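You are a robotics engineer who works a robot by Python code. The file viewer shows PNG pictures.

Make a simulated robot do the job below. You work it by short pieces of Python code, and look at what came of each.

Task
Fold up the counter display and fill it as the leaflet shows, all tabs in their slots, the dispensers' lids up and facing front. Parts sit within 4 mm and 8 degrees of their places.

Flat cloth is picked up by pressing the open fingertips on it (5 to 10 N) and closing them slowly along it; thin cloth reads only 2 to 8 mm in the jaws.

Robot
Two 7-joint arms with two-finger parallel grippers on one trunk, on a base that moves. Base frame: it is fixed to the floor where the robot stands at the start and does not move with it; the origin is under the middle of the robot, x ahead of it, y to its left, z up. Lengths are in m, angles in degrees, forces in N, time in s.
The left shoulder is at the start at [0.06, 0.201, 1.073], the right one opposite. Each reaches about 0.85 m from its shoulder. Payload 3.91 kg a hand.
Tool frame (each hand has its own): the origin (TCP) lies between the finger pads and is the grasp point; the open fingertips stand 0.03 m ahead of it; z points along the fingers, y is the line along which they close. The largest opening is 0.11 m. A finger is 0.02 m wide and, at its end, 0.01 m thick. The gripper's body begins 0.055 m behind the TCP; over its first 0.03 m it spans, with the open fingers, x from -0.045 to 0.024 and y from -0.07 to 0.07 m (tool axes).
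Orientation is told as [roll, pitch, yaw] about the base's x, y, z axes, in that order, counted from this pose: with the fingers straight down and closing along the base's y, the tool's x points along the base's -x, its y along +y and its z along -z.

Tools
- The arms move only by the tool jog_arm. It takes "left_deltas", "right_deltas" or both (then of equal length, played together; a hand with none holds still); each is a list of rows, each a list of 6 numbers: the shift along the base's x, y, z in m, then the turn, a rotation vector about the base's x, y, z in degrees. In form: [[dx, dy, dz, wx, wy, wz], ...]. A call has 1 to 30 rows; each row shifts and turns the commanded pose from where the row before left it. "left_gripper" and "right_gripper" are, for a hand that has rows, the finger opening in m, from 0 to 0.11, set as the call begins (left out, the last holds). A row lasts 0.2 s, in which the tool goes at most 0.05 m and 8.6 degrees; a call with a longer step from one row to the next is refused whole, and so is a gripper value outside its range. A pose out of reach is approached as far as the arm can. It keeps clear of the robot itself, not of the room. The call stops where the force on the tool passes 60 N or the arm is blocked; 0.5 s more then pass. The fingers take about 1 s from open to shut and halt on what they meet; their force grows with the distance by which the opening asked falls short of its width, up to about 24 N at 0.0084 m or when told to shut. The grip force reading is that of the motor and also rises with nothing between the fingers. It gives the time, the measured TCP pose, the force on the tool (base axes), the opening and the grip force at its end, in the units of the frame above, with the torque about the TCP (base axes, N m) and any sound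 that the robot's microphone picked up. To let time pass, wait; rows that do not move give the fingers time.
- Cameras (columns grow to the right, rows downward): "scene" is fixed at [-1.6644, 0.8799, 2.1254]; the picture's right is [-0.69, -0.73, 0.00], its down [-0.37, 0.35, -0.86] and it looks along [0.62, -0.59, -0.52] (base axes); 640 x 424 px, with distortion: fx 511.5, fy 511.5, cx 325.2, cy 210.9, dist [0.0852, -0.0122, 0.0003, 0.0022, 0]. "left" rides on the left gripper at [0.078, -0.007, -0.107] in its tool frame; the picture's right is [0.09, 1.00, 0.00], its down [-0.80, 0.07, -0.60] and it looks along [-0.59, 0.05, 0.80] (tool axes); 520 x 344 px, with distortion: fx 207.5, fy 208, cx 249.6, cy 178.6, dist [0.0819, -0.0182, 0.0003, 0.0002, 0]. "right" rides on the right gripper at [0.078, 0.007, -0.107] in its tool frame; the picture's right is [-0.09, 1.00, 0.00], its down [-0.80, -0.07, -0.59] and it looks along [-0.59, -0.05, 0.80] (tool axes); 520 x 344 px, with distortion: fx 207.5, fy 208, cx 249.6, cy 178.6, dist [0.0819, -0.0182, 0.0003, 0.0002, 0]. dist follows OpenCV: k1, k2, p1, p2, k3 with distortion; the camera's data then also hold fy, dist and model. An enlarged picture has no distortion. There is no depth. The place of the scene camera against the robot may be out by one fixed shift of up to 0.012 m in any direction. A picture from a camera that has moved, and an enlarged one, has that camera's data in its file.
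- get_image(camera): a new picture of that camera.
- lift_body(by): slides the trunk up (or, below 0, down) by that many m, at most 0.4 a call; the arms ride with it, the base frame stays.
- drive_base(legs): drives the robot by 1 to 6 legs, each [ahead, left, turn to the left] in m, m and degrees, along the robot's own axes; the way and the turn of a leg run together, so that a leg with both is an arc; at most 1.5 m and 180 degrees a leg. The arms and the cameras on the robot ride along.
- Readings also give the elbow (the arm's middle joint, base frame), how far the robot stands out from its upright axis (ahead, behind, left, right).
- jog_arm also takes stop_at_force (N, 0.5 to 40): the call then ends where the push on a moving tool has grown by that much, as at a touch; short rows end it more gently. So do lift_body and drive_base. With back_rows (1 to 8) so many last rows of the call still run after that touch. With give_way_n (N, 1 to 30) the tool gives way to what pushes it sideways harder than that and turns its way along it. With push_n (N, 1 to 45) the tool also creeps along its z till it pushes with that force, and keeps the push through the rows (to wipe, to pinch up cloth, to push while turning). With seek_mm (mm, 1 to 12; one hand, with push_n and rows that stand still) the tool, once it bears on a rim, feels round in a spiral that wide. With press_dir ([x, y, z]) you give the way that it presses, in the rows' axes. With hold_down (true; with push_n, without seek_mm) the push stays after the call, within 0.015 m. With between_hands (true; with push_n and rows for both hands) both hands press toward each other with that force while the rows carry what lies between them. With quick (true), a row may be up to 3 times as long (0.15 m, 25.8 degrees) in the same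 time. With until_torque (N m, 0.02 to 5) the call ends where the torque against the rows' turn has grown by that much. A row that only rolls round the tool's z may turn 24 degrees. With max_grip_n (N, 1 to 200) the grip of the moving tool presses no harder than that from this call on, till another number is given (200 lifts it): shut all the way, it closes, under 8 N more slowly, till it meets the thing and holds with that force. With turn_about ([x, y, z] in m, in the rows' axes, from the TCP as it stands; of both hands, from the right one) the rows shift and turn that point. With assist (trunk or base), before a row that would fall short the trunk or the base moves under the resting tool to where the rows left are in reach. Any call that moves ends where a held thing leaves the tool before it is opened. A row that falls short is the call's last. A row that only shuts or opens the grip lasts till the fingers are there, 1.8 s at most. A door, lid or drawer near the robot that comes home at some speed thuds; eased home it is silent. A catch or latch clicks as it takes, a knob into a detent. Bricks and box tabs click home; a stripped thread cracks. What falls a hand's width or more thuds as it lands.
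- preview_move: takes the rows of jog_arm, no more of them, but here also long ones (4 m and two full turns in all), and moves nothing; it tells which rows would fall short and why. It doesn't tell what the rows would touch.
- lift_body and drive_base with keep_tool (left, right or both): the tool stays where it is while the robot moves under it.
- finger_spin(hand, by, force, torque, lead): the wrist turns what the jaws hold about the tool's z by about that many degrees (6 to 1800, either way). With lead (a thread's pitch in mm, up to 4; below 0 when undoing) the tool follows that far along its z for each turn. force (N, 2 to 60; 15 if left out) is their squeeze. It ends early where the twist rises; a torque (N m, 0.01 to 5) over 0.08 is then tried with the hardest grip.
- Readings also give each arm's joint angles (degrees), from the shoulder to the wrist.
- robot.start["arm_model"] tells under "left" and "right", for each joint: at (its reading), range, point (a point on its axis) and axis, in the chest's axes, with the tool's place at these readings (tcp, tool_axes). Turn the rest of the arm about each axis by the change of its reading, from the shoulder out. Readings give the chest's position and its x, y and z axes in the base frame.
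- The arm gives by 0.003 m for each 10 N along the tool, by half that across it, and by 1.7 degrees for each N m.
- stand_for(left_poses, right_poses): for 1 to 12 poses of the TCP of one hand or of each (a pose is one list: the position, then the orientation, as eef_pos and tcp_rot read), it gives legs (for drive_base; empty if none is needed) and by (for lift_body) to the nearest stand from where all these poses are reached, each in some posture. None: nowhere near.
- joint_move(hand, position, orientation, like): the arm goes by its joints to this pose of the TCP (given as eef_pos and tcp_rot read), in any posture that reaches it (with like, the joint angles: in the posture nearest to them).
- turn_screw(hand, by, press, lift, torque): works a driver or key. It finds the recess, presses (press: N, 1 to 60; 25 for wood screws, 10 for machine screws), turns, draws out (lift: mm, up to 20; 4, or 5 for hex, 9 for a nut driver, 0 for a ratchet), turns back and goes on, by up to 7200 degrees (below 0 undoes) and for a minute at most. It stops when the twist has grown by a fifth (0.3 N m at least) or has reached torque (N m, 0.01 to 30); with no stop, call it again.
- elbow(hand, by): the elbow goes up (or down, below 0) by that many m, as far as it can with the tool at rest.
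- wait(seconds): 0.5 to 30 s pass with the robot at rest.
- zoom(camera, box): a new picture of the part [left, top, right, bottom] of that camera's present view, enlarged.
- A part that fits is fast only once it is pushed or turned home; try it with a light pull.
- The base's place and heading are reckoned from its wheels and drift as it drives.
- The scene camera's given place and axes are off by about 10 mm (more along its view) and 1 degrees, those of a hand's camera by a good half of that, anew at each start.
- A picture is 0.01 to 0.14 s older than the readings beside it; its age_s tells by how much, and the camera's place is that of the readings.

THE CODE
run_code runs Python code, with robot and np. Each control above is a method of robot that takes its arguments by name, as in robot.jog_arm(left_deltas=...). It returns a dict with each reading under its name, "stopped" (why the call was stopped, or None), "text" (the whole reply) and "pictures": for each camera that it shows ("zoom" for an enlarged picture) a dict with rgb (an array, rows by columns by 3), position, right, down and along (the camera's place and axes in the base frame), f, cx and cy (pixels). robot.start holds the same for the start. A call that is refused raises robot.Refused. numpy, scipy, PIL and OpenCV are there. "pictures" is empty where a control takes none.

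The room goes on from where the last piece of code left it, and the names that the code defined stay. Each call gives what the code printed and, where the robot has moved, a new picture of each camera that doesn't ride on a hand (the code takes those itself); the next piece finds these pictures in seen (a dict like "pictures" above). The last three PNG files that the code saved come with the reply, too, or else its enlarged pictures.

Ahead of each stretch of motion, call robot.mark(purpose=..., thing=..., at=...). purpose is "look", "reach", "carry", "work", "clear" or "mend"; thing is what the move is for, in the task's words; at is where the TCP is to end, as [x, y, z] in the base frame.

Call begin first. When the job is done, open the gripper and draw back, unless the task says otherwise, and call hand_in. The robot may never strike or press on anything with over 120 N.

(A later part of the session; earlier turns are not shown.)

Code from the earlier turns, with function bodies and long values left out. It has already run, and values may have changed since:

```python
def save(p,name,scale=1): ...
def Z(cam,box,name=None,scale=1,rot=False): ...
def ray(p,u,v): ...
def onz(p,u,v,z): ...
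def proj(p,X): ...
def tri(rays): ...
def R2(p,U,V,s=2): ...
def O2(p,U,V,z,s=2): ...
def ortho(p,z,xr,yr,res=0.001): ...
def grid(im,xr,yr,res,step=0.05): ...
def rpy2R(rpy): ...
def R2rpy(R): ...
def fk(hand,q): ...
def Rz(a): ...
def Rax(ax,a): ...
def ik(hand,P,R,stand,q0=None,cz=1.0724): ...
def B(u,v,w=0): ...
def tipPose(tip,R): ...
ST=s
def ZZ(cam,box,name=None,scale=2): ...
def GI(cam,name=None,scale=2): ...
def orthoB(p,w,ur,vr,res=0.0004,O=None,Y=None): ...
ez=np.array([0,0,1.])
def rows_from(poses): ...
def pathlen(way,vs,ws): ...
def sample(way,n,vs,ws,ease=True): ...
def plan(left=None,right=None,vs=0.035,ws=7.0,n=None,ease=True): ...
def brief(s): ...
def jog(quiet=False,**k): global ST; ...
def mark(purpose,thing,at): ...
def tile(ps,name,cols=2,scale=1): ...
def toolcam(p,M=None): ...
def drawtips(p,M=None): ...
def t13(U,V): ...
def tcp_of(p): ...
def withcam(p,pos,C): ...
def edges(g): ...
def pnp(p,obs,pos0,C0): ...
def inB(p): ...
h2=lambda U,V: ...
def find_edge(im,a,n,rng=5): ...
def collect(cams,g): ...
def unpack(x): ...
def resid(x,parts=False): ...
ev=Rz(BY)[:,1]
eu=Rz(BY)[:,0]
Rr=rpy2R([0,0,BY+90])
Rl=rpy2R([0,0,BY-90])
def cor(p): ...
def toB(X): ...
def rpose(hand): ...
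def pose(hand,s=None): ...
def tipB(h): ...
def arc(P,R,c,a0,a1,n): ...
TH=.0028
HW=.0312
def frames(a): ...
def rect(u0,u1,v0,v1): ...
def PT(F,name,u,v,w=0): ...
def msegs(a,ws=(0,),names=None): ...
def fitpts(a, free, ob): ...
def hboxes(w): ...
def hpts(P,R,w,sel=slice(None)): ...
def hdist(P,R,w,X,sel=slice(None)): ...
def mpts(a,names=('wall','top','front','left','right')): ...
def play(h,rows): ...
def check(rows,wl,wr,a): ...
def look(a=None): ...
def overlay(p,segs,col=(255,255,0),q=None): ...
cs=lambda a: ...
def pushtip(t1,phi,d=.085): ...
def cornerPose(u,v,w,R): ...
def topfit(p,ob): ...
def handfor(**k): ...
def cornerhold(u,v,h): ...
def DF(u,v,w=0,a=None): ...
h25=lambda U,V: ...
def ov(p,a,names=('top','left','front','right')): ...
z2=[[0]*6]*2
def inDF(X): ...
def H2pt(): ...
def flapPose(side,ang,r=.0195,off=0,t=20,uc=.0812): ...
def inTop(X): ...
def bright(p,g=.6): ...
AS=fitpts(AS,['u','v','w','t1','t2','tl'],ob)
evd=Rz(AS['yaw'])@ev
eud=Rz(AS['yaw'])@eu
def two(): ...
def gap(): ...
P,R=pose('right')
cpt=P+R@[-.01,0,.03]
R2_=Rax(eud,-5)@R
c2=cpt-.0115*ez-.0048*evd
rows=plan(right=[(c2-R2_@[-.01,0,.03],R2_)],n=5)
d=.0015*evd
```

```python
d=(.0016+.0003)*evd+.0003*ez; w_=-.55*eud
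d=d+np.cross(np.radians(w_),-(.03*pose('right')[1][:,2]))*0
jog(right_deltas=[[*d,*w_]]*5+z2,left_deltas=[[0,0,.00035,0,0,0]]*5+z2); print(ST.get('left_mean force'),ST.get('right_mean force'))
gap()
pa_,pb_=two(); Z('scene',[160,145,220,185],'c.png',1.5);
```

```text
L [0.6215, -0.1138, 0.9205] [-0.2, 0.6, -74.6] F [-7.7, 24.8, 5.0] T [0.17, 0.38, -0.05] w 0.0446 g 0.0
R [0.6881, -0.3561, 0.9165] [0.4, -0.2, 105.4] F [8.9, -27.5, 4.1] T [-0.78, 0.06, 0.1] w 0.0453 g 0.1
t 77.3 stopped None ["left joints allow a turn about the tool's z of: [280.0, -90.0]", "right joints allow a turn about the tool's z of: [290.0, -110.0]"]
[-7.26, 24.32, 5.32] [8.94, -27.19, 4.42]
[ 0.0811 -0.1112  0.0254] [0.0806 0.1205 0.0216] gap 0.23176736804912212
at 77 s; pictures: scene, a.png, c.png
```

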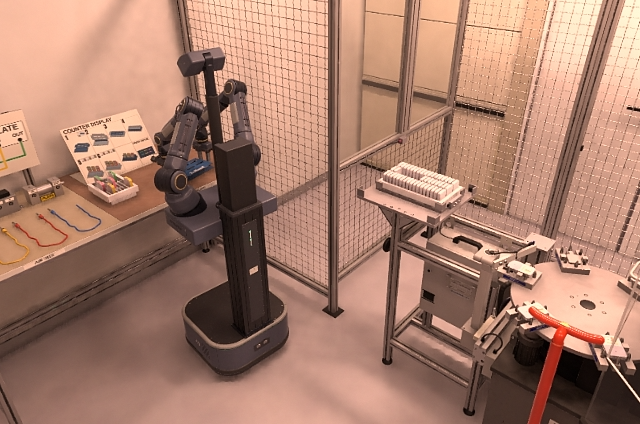

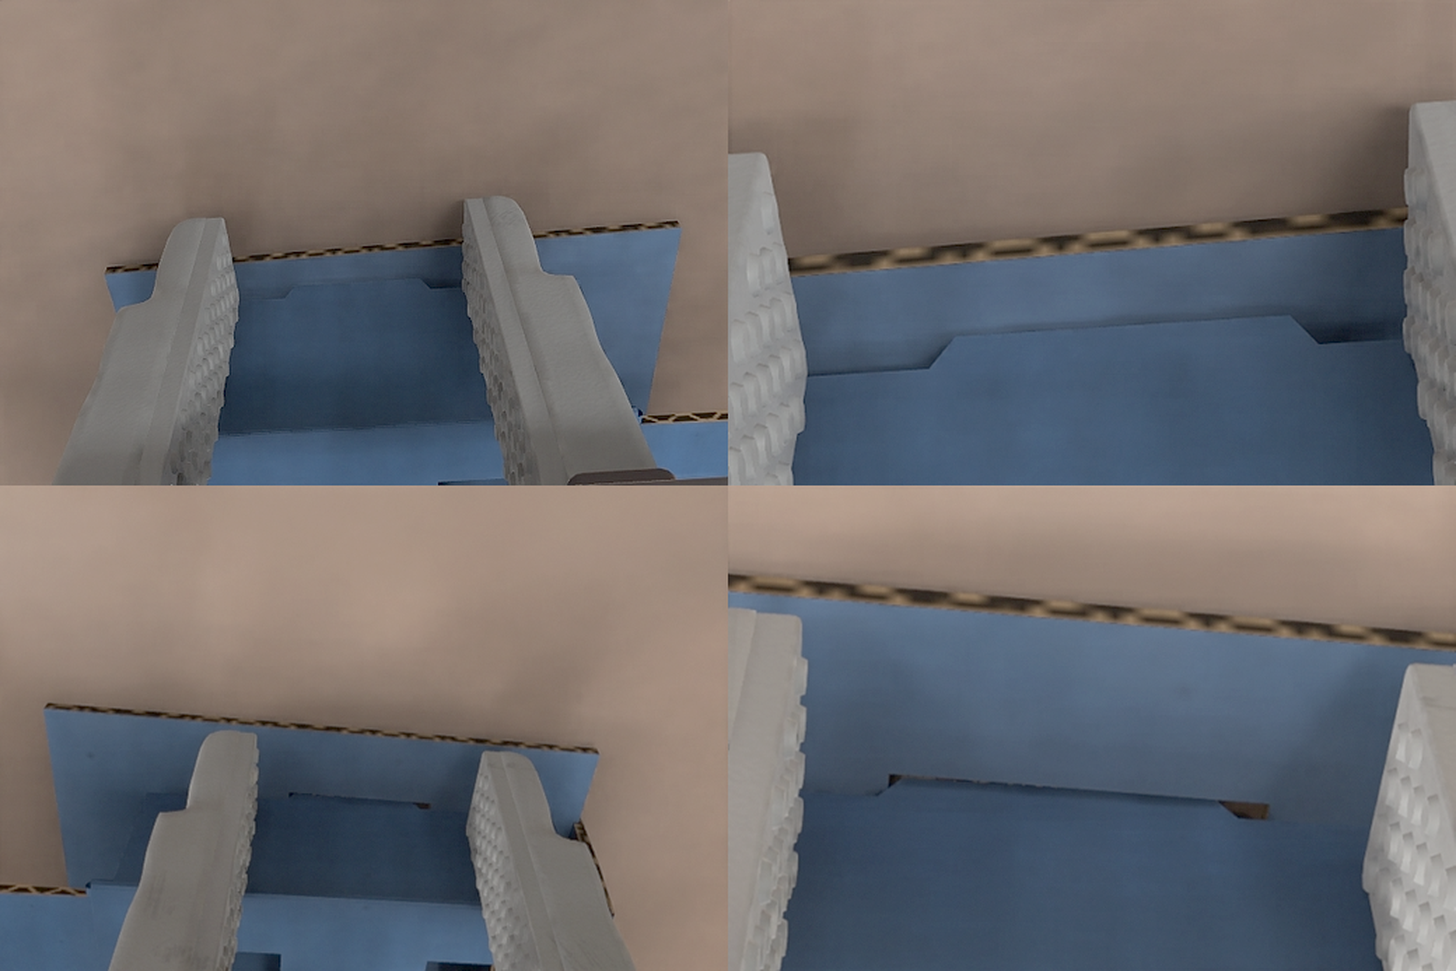

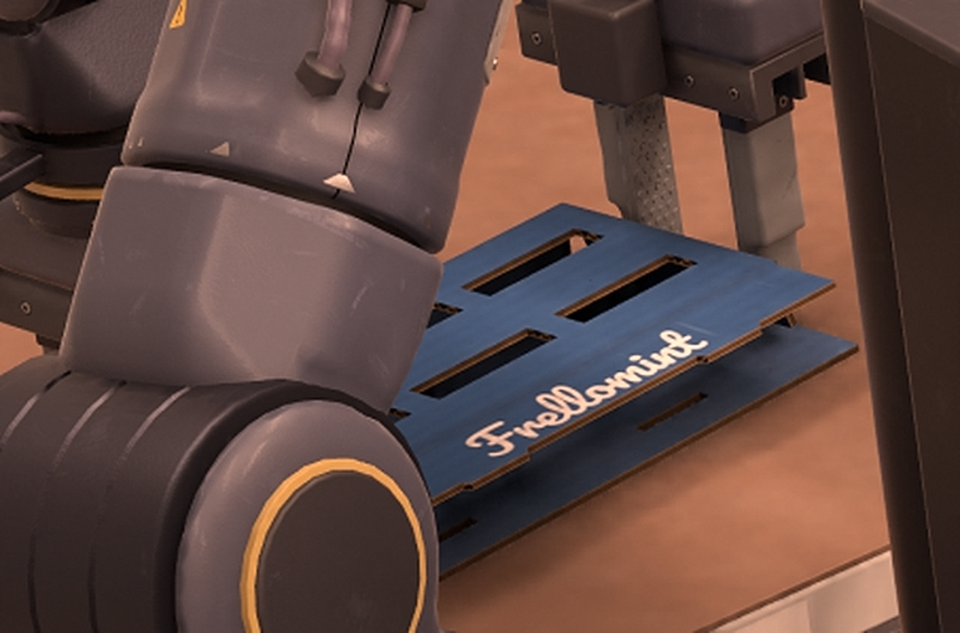

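```python
c=H2pt()
rr=np.array(rows_from(arc(*pose('right'),c,0,-2.8,4))); lr=np.array(rows_from(arc(*pose('left'),c,0,-2.8,4)))
rr[:,2]-=.0001; lr[:,2]-=.0001
jog(right_deltas=rr.tolist()+z2,left_deltas=lr.tolist()+z2); print(ST.get('left_mean force'),ST.get('right_mean force'))
gap()
pa_,pb_=two(); Z('scene',[160,145,220,185],'c.png',1.5);
```

```text
L [0.6238, -0.1159, 0.9222] [-2.2, 0.4, -74.6] F [-5.2, 17.6, 2.3] T [0.09, 0.13, -0.1] w 0.0446 g 0.1
R [0.6878, -0.3511, 0.9144] [2.5, -1.7, 105.3] F [4.3, -16.5, -0.5] T [-0.06, -0.16, 0.07] w 0.045 g 0.5
t 78.6 stopped None ["left joints allow a turn about the tool's z of: [280.0, -90.0]", "right joints allow a turn about the tool's z of: [280.0, -110.0]"]
[-5.07, 16.58, 1.72] [4.5, -16.98, -0.39]
[ 0.0809 -0.1055  0.0264] [0.0798 0.1175 0.0211] gap 0.2230457951405893
at 79 s; pictures: scene, a.png, c.png
```

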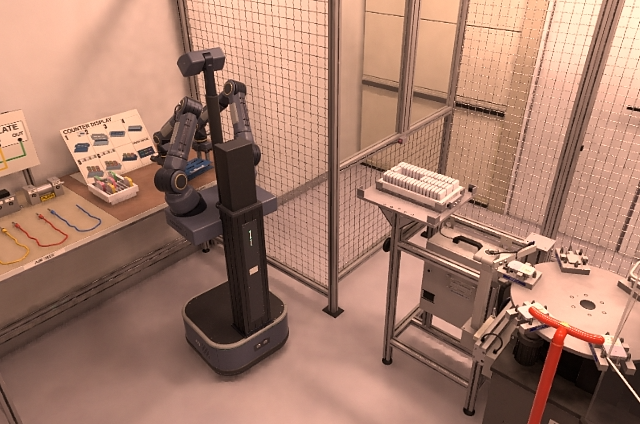

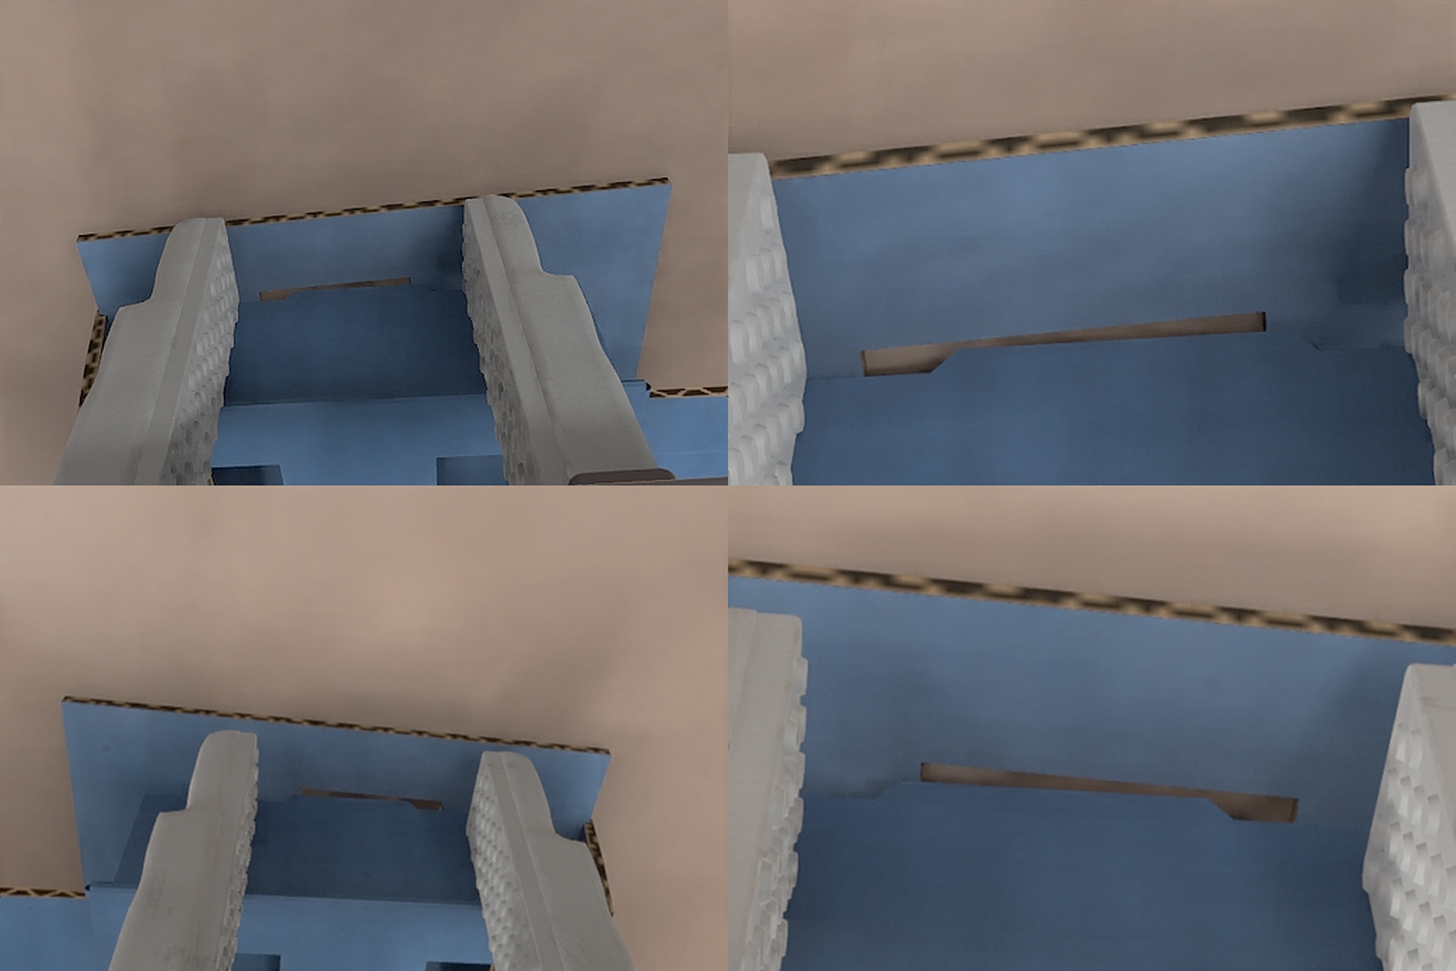

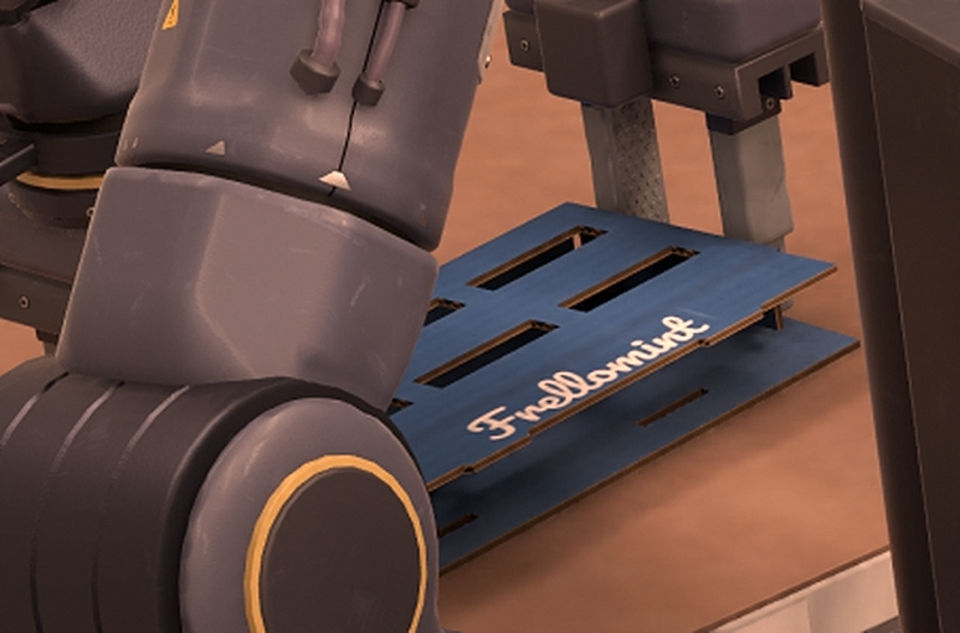

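```python
h14=lambda U,V:((U+.5)/1.4-.5,(V+.5)/1.4-.5)
qa,qb=cor(pa_),cor(pb_)
ob=[(qa,'base',(0,-.128,0),h14(77,242)),(qa,'base',(-.118,-.128,0),h14(672,183)),(qa,'base',(-.034,-.1123,0),h14(259,292)),(qa,'base',(-.066,-.1123,0),h14(410,277)),(qa,'right',(.066,-.1402,-TH),h14(287,299)),(qa,'top',(.0958,-.096,-TH),h14(437,458)),(qa,'top',(.0666,-.096,-TH),h14(280,464)),(qa,'top',(.1312,-.11,-TH),h14(650,393)),
(qb,'base',(0,.128,0),h14(611,755-486)),(qb,'base',(-.118,.128,0),h14(61,702-486)),(qb,'base',(-.034,.1123,0),h14(443,803-486)),(qb,'base',(-.066,.1123,0),h14(301,789-486)),(qb,'left',(.066,.1402,-TH),h14(418,809-486)),(qb,'left',(.1268,.1402,-TH),h14(146,794-486)),(qb,'top',(.0958,.096,-TH),h14(278,954-486)),(qb,'top',(.0666,.096,-TH),h14(423,964-486))]
AS=fitpts(dict(AS,tr=90),['u','v','w','yaw','t1','t2'],ob)
du=(HW*np.radians(AS['t1']-90)+.0008)*eud
rows=[[0,0,-.0005,0,0,0]]*2+[[*(du/3),0,0,0]]*3+z2
mark('work','counter display side tabs (into their slots)',pose('right')[0]+du-.002*ez)
jog(right_deltas=rows,left_deltas=rows); print(du,ST.get('left_mean force'),ST.get('right_mean force'))
AS.update(t2=AS['t2']+AS['t1']-90,t1=90)
gap()
pa_,pb_=two(); Z('scene',[160,145,220,185],'c.png',1.5);
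```

```text
{'u': 0.0203, 'v': 0.0047, 'yaw': 0.6376, 't1': 94.1647, 't2': 81.2056, 'tf': -0.501, 'tl': 90, 'tr': 90, 'w': 0.0002} rms 1.71
L [0.6265, -0.1163, 0.9218] [-2.1, 0.3, -74.6] F [-5.4, 17.3, 3.2] T [0.08, -0.07, -0.13] w 0.0446 g 0.0
R [0.6902, -0.3507, 0.9141] [2.4, -1.7, 105.2] F [4.3, -16.8, 2.5] T [0.01, -0.16, 0.05] w 0.045 g 0.3
t 80.1 stopped None ["left joints allow a turn about the tool's z of: [280.0, -90.0]", "right joints allow a turn about the tool's z of: [270.0, -110.0]"]
[0.003  0.0008 0.    ] [-5.92, 16.77, 3.76] [4.72, -17.13, 2.35]
[ 0.0809 -0.1118  0.0292] [0.0792 0.1099 0.0227] gap 0.22164275874005013
at 80 s; pictures: scene, a.png, c.png
```

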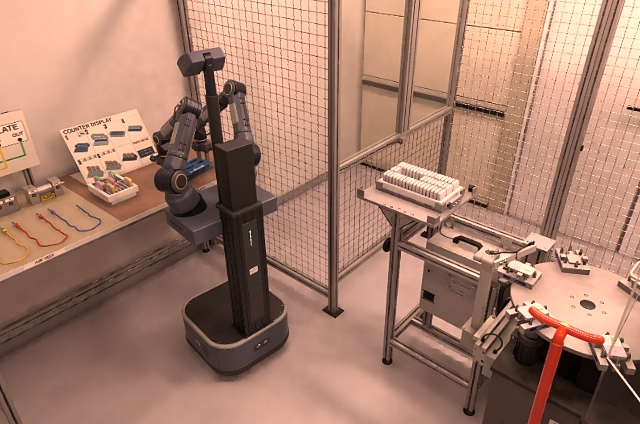

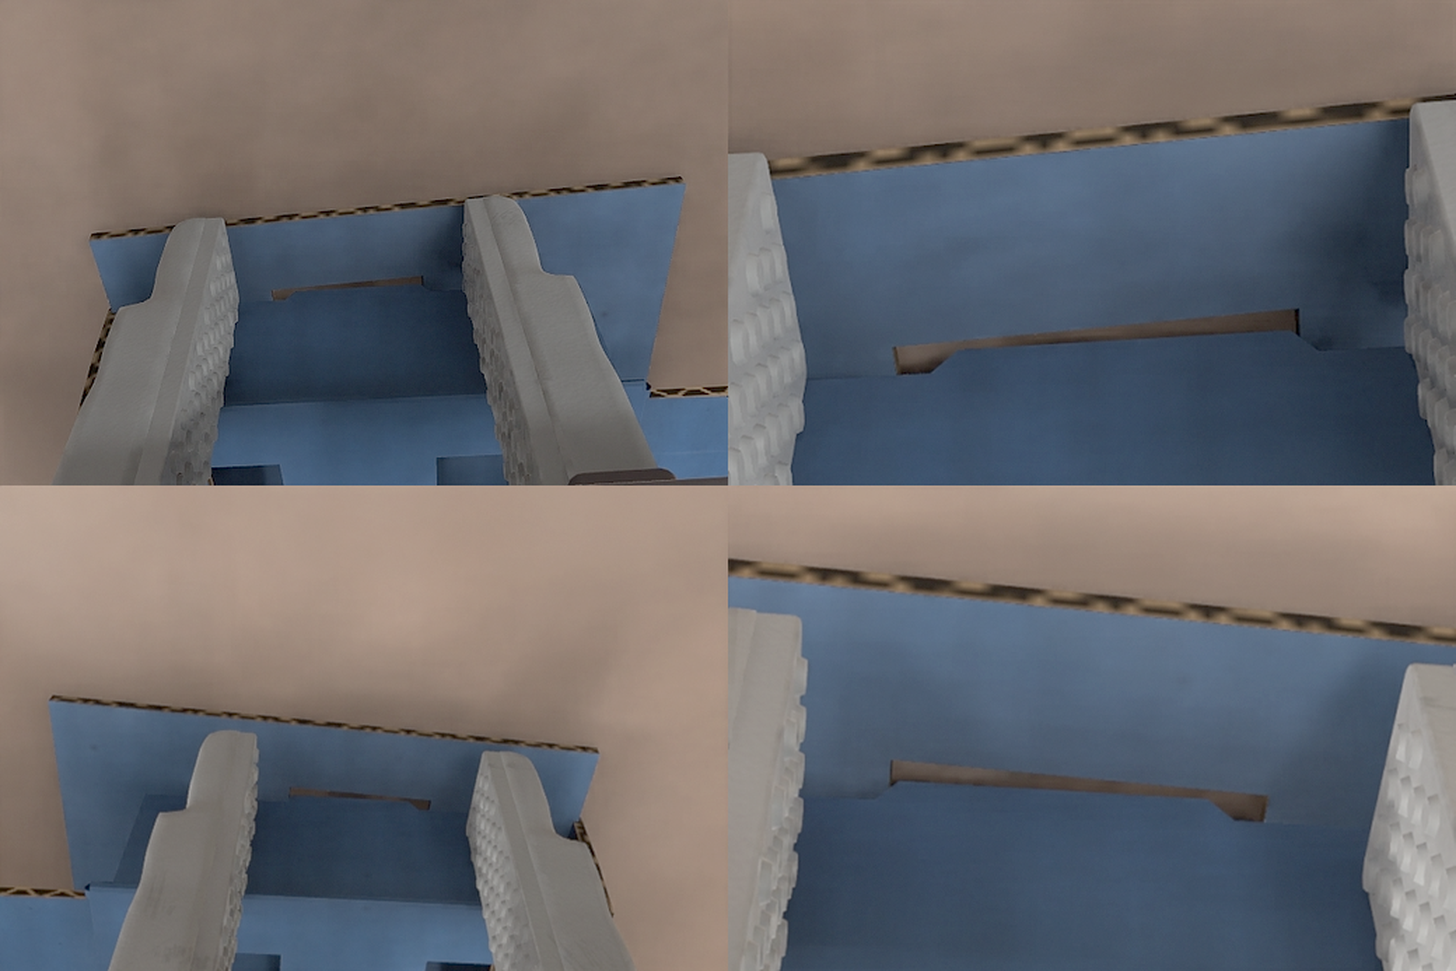

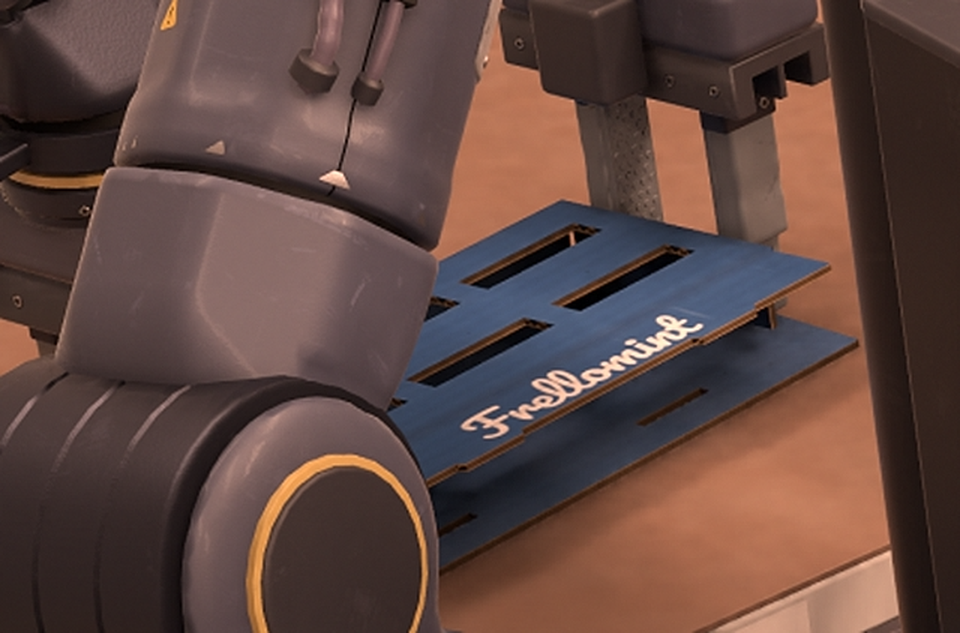

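```python
c=H2pt()
rr=np.array(rows_from(arc(*pose('right'),c,0,2.6,5))); lr=np.array(rows_from(arc(*pose('left'),c,0,5.0,5)))
rr[0,3:]+=-.6*eud; rr[1,3:]+=-.6*eud
jog(right_deltas=rr.tolist()+z2,left_deltas=lr.tolist()+z2); print(ST.get('left_mean force'),ST.get('right_mean force'))
gap()
pa_,pb_=two(); Z('scene',[160,145,220,185],'c.png',1.5);
```

```text
L [0.6262, -0.1168, 0.9186] [2.2, -0.1, -74.9] F [-6.2, 16.0, 8.4] T [-0.01, 0.24, -0.1] w 0.0442 g 0.0
R [0.6901, -0.3497, 0.9135] [0.1, -0.6, 105.4] F [3.0, -16.9, 5.0] T [-0.04, -0.23, 0.14] w 0.045 g 0.0
t 81.6 stopped None ["left joints allow a turn about the tool's z of: [280.0, -90.0]", "right joints allow a turn about the tool's z of: [280.0, -110.0]", 'heard: click, click']
[-6.78, 16.4, 8.23] [2.94, -16.71, 4.44]
[ 0.0791 -0.1123  0.0312] [0.0775 0.1097 0.0258] gap 0.22199385043345413
at 82 s; pictures: scene, a.png, c.png
```

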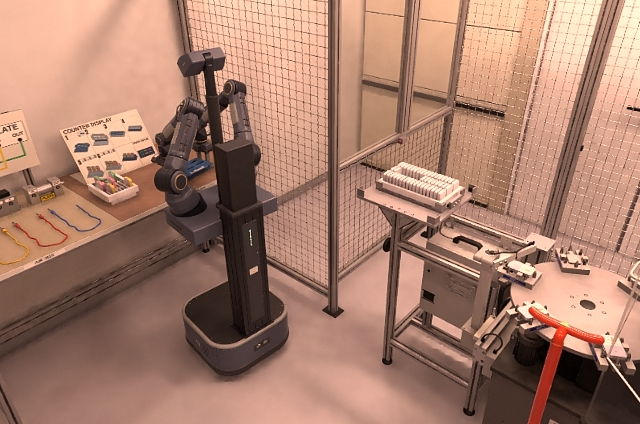

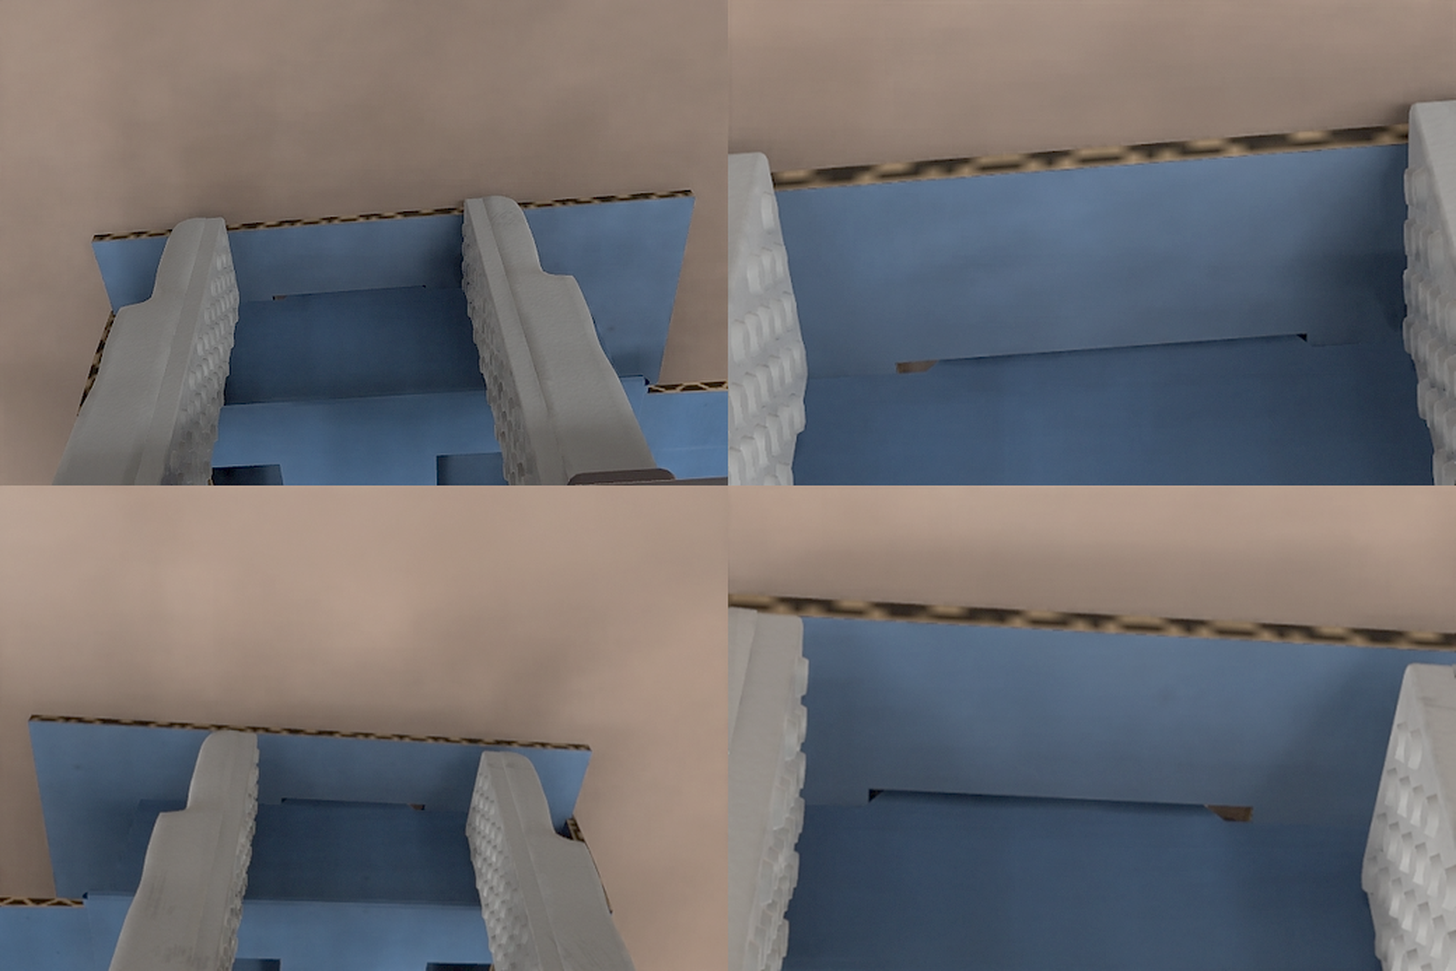

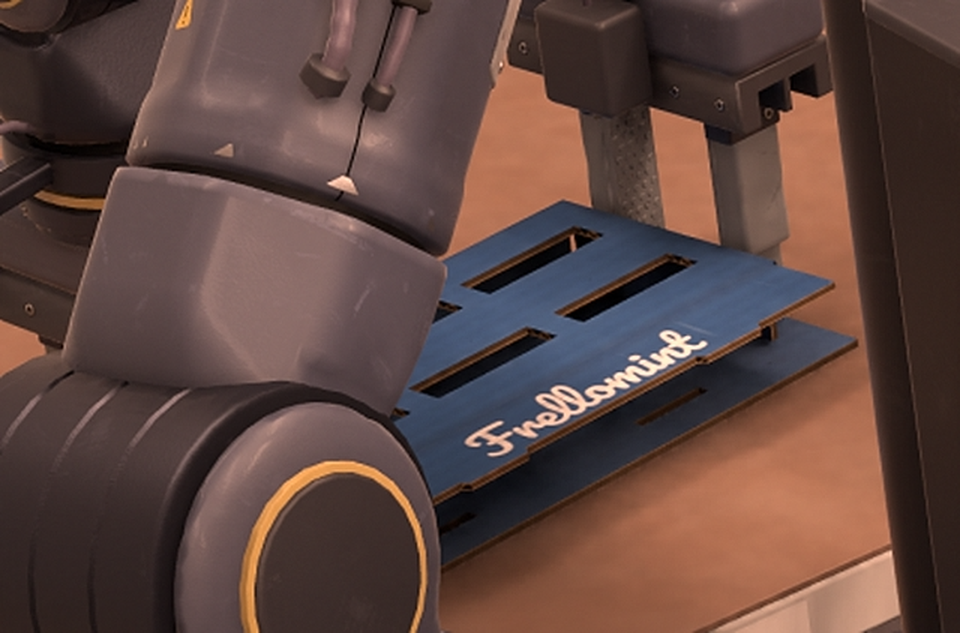

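```python
AS.update(t2=89,t1=90)
evd=Rz(AS['yaw'])@ev; eud=Rz(AS['yaw'])@eu
RlD=Rz(AS['yaw'])@Rl; RrD=Rz(AS['yaw'])@Rr
Lt=tipPose(DF(-.052,.072,.042),RlD); Rt=tipPose(DF(-.052,-.072,.042),RrD)
mark('clear','counter display side flaps',pose('right')[0]-.006*evd+.004*ez)
lr=[[*(.003*evd+.001*ez),0,0,0],[*(.004*evd+.0015*ez),0,0,0],[*(.004*evd+.003*ez),0,0,0]]
rr=[[*(-.003*evd+.0005*ez),0,0,0],[*(-.004*evd+.001*ez),0,0,0],[*(-.004*evd+.003*ez),0,0,0]]
jog(left_deltas=lr,right_deltas=rr)
pa_,pb_=two()
Pl,Rl_=pose('left');Pr,Rr_=pose('right')
rows=plan(left=[(np.r_[Pl[:2],Lt[0][2]],RlD),Lt],right=[(np.r_[Pr[:2],Rt[0][2]],RrD),Rt],vs=.015)
check(rows,.11,.11,AS); print(robot.preview_move(**rows)['text'])
```

```text
L [0.6241, -0.1103, 0.9228] [2.8, -0.5, -74.7] F [0.1, -0.3, 0.5] T [-0.03, -0.05, 0.0] w 0.0445 g 0.1
R [0.6909, -0.3533, 0.9163] [0.2, -1.0, 105.5] F [0.7, -0.9, -0.1] T [-0.02, 0.01, 0.01] w 0.045 g 0.0
t 82.7 stopped None ["left joints allow a turn about the tool's z of: [280.0, -100.0]", "right joints allow a turn about the tool's z of: [290.0, -110.0]"]
hands [159, 158, 157, 152, 132, 100, 67, 48]
L-card [8, 8, 12, 11, 10, 10, 10, 10]
R-card [8, 8, 12, 12, 10, 10, 10, 10]
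L z [16, 31, 42, 42, 42, 42, 42, 42]
R z [13, 29, 41, 42, 42, 42, 42, 42]
every row is in reach
at 83 s; pictures: scene, a.png
```

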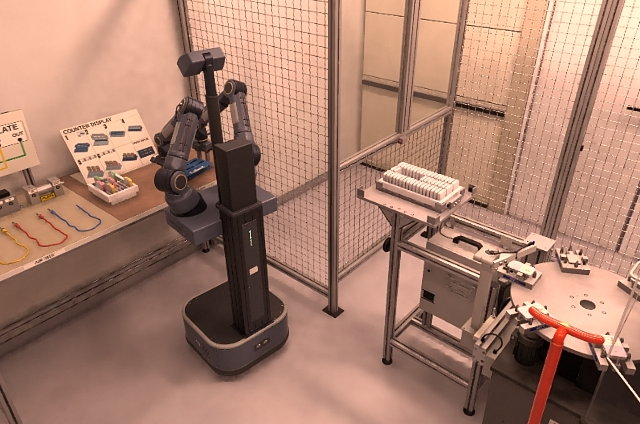

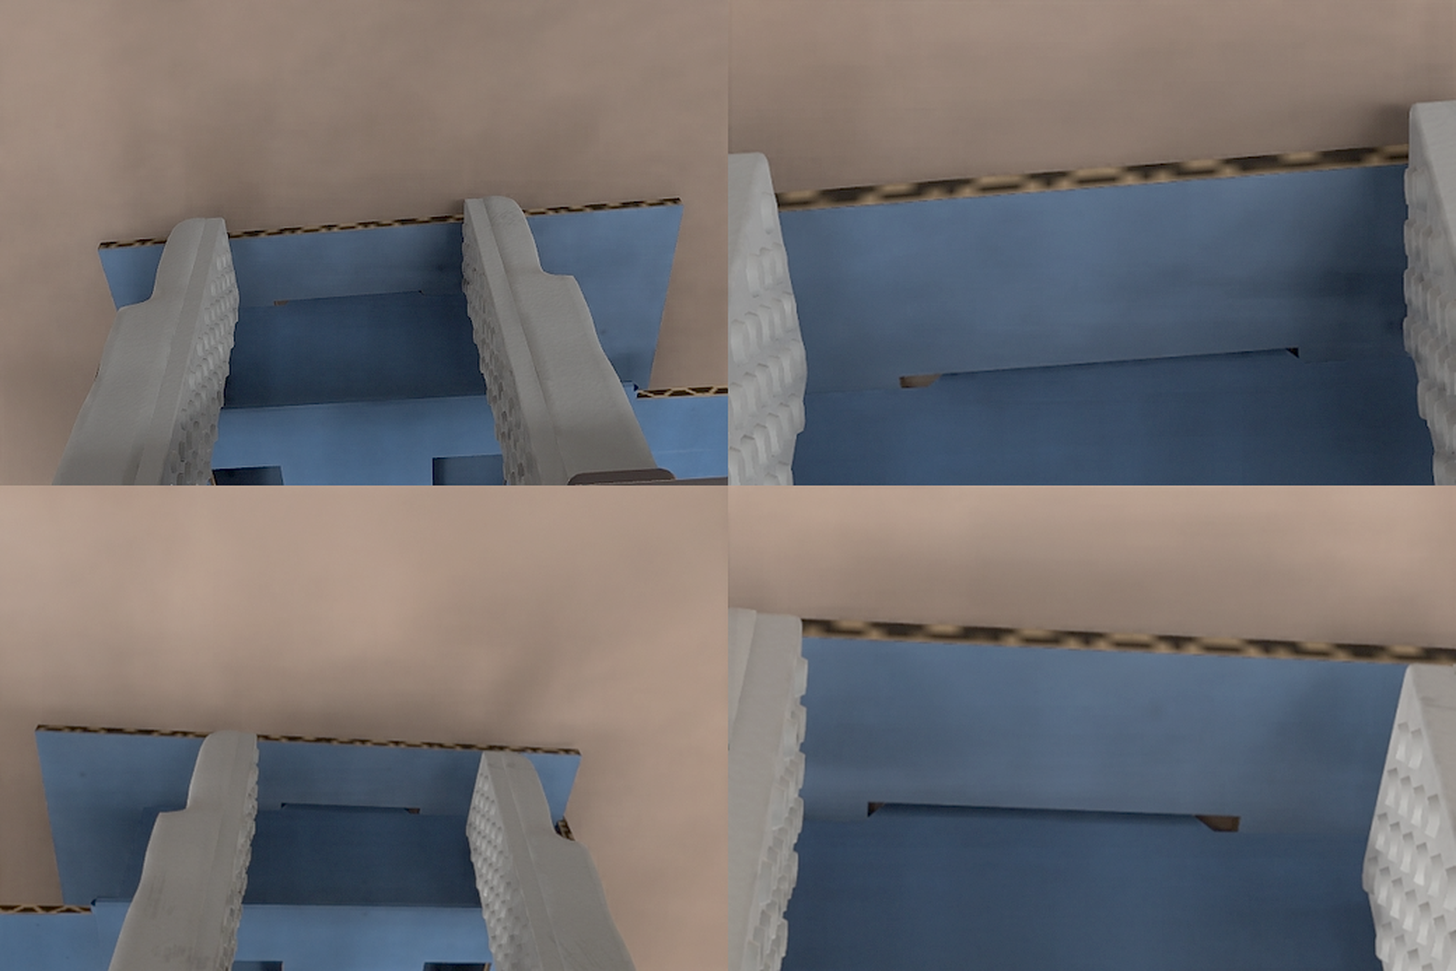

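```python
mark('reach','counter display front flap',Rt[0])
jog(**rows,left_gripper=0.11,right_gripper=0.11)
print(pose('left')[0]-Lt[0],pose('right')[0]-Rt[0])
pa_=ZZ('right',[125,65,385,215]); pb_=ZZ('left',[125,75,385,225])
tile([ov(bright(pa_,.75),AS)],'a.png',1,2.5); tile([ov(bright(pb_,.75),AS)],'b.png',1,2.5); Z('scene',[160,145,220,185],'c.png',1.5);
```

```text
L [0.6372, -0.1627, 0.9526] [-0.1, 0.1, -74.7] F [-0.2, 0.0, -0.5] T [0.0, -0.01, 0.0] w 0.1096 g 0.1
R [0.6758, -0.3019, 0.9555] [0.3, 0.1, 105.5] F [0.0, -0.1, -0.1] T [0.01, -0.02, -0.03] w 0.1102 g 0.0
t 84.6 stopped None ["left joints allow a turn about the tool's z of: [290.0, -80.0]", "right joints allow a turn about the tool's z of: [260.0, -120.0]"]
[ 0.0009 -0.0001 -0.0004] [0.0005 0.0001 0.0008]
at 85 s; pictures: scene, a.png, b.png, c.png
```

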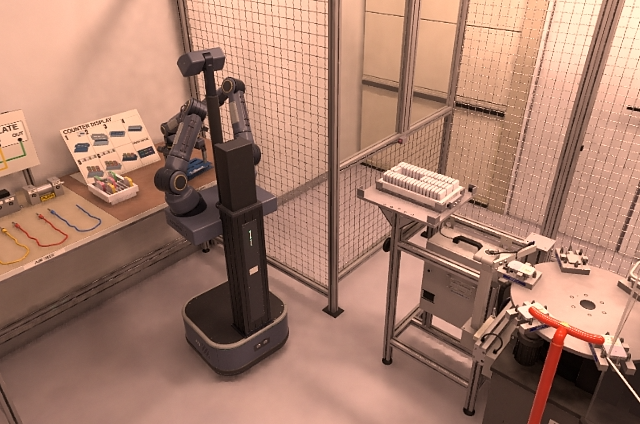

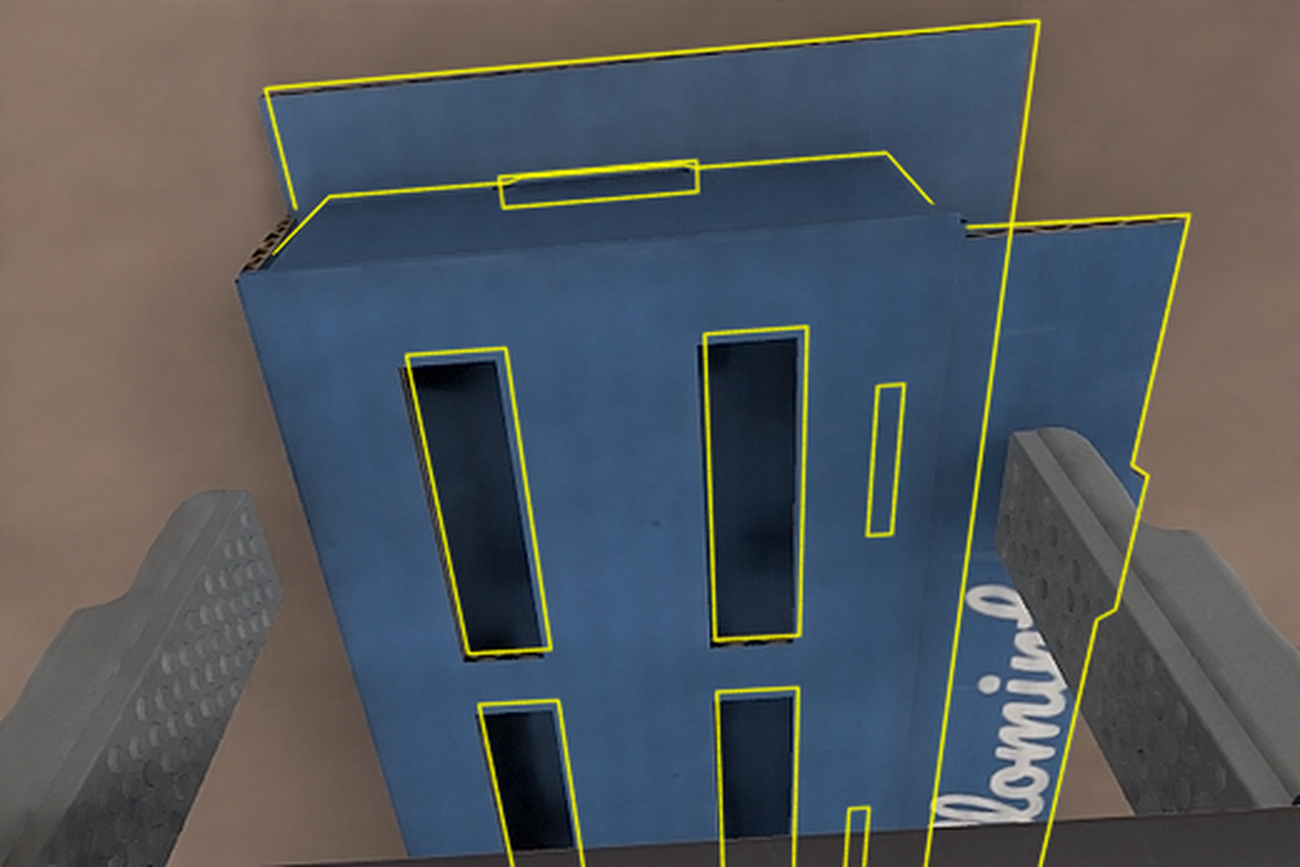

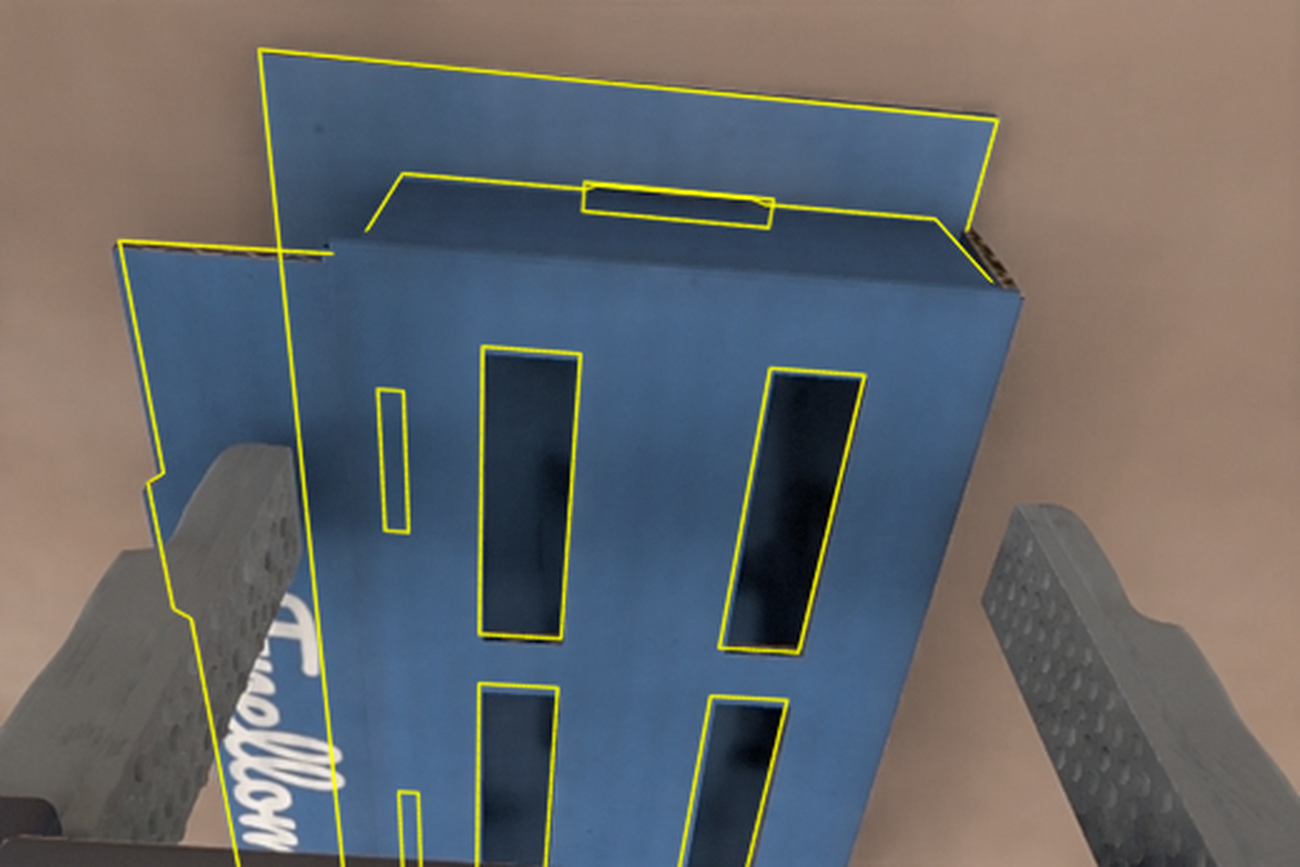

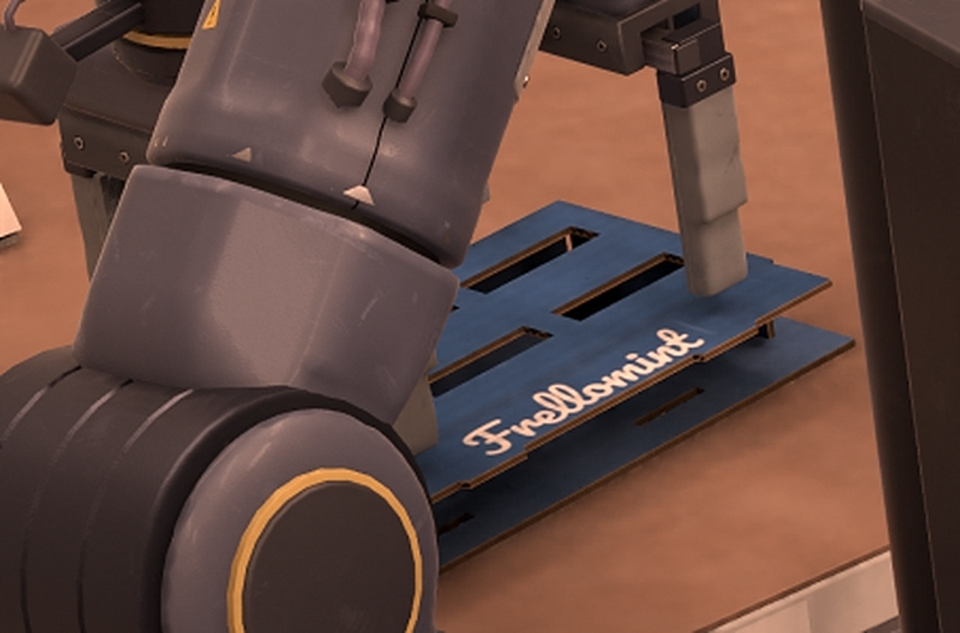

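```python
qa,qb=cor(pa_),cor(pb_)
oa=[(qa,'top',(.0518,-.096,-TH),h25(399,368)),(qa,'top',(.0666,-.096,-TH),h25(497,361)),(qa,'top',(.0958,-.096,-TH),h25(697,346)),(qa,'top',(.1106,-.096,-TH),h25(799,338)),(qa,'top',(.0518,-.04,-TH),h25(464,662)),(qa,'top',(.1106,-.04,-TH),h25(793,643)),(qa,'base',(0,-.128,0),h25(259,98)),(qa,'front',(.1617,-.108,-TH),h25(1186,222))]
obb=[(qb,'top',(.0518,.096,-TH),h25(866,381)),(qb,'top',(.0666,.096,-TH),h25(771,374)),(qb,'top',(.0958,.096,-TH),h25(582,360)),(qb,'top',(.1106,.096,-TH),h25(483,353)),(qb,'top',(.0518,.04,-TH),h25(801,657)),(qb,'top',(.1106,.04,-TH),h25(480,640)),(qb,'base',(0,.128,0),h25(997,117)),(qb,'front',(.1617,.108,-TH),h25(113,248))]
for h,o_,p_ in (('right',oa,pa_),('left',obb,pb_)):
    a=fitpts(AS,['u','v','w','yaw','t2'],o_); R_,t_=frames(a)['base']; P,R=tcp_of(p_)
    print(h,[R_.T@(P+R@[0,s_*.055,.03]-t_) for s_ in (1,-1)])
```

```text
{'u': 0.0208, 'v': 0.0061, 'yaw': 1.0186, 't1': 90, 't2': 88.407, 'tf': -0.501, 'tl': 90, 'tr': 90, 'w': 0.0009} rms 0.56
right [array([-0.1077, -0.0728,  0.042 ]), array([ 0.0023, -0.0732,  0.0417])]
{'u': 0.0208, 'v': 0.0048, 'yaw': 0.9178, 't1': 90, 't2': 88.5524, 'tf': -0.501, 'tl': 90, 'tr': 90, 'w': 0.0014} rms 0.6
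left [array([0.0039, 0.0715, 0.0408]), array([-0.1061,  0.0719,  0.0409])]
at 85 s; pictures: none, as the robot has not moved
```

```python
AS.update(u=.0208,v=.0054,yaw=.95,w=.001,t2=88.5)
steps=[.003,.004,.003,.003,.003,.003,.003,.003,.002,.002]
lr=[[0,0,-s_,0,0,0] for s_ in steps]; rr=[[0,0,-s_,0,0,0] for s_ in steps]
lr[0][:3]=(-.0007*eud-.0025*ez).tolist(); rr[0][:3]=(.0009*eud-.0035*ez).tolist(); lr[0][5]=.2; rr[0][5]=.1
mark('work','counter display front flap (fold down)',DF(-.052,-.072,.04))
jog(left_deltas=lr+z2,right_deltas=rr+z2,stop_at_force=32); print(ST.get('left_mean force'),ST.get('right_mean force'))
def tips():
    for h in ('left','right'):
        P,R=pose(h); w=ST[h+'_gripper_width']; print(h,[inDF(P+R@[0,s_*w/2,.03]) for s_ in (1,-1)])
tips()
AS.update(tf=65)
def both():
    a=ZZ('right',[125,65,385,215]); b=ZZ('left',[125,75,385,225])
    tile([bright(a,.7)],'a.png',1,2.5); tile([bright(b,.7)],'b.png',1,2.5); Z('scene',[165,150,215,183],'c.png',1.5); return a,b
pa_,pb_=both()
```

```text
L [0.6378, -0.1636, 0.9292] [-0.5, 0.0, -74.6] F [0.0, -1.6, 10.1] T [-0.08, 0.2, -0.05] w 0.1101 g 1.0
R [0.6757, -0.3028, 0.9297] [0.7, 0.0, 105.4] F [-1.5, -0.1, 10.0] T [-0.1, 0.32, -0.03] w 0.1102 g 0.2
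t 87.2 stopped None ["left joints allow a turn about the tool's z of: [290.0, -80.0]", "right joints allow a turn about the tool's z of: [230.0, -120.0]"]
[-0.02, -0.82, 10.2] [-1.01, -0.82, 10.5]
left [array([0.0039, 0.0705, 0.0156]), array([-0.1062,  0.0705,  0.0164])]
right [array([-0.1076, -0.0732,  0.0167]), array([ 0.0026, -0.0736,  0.0153])]
at 87 s; pictures: scene, a.png, b.png, c.png
```

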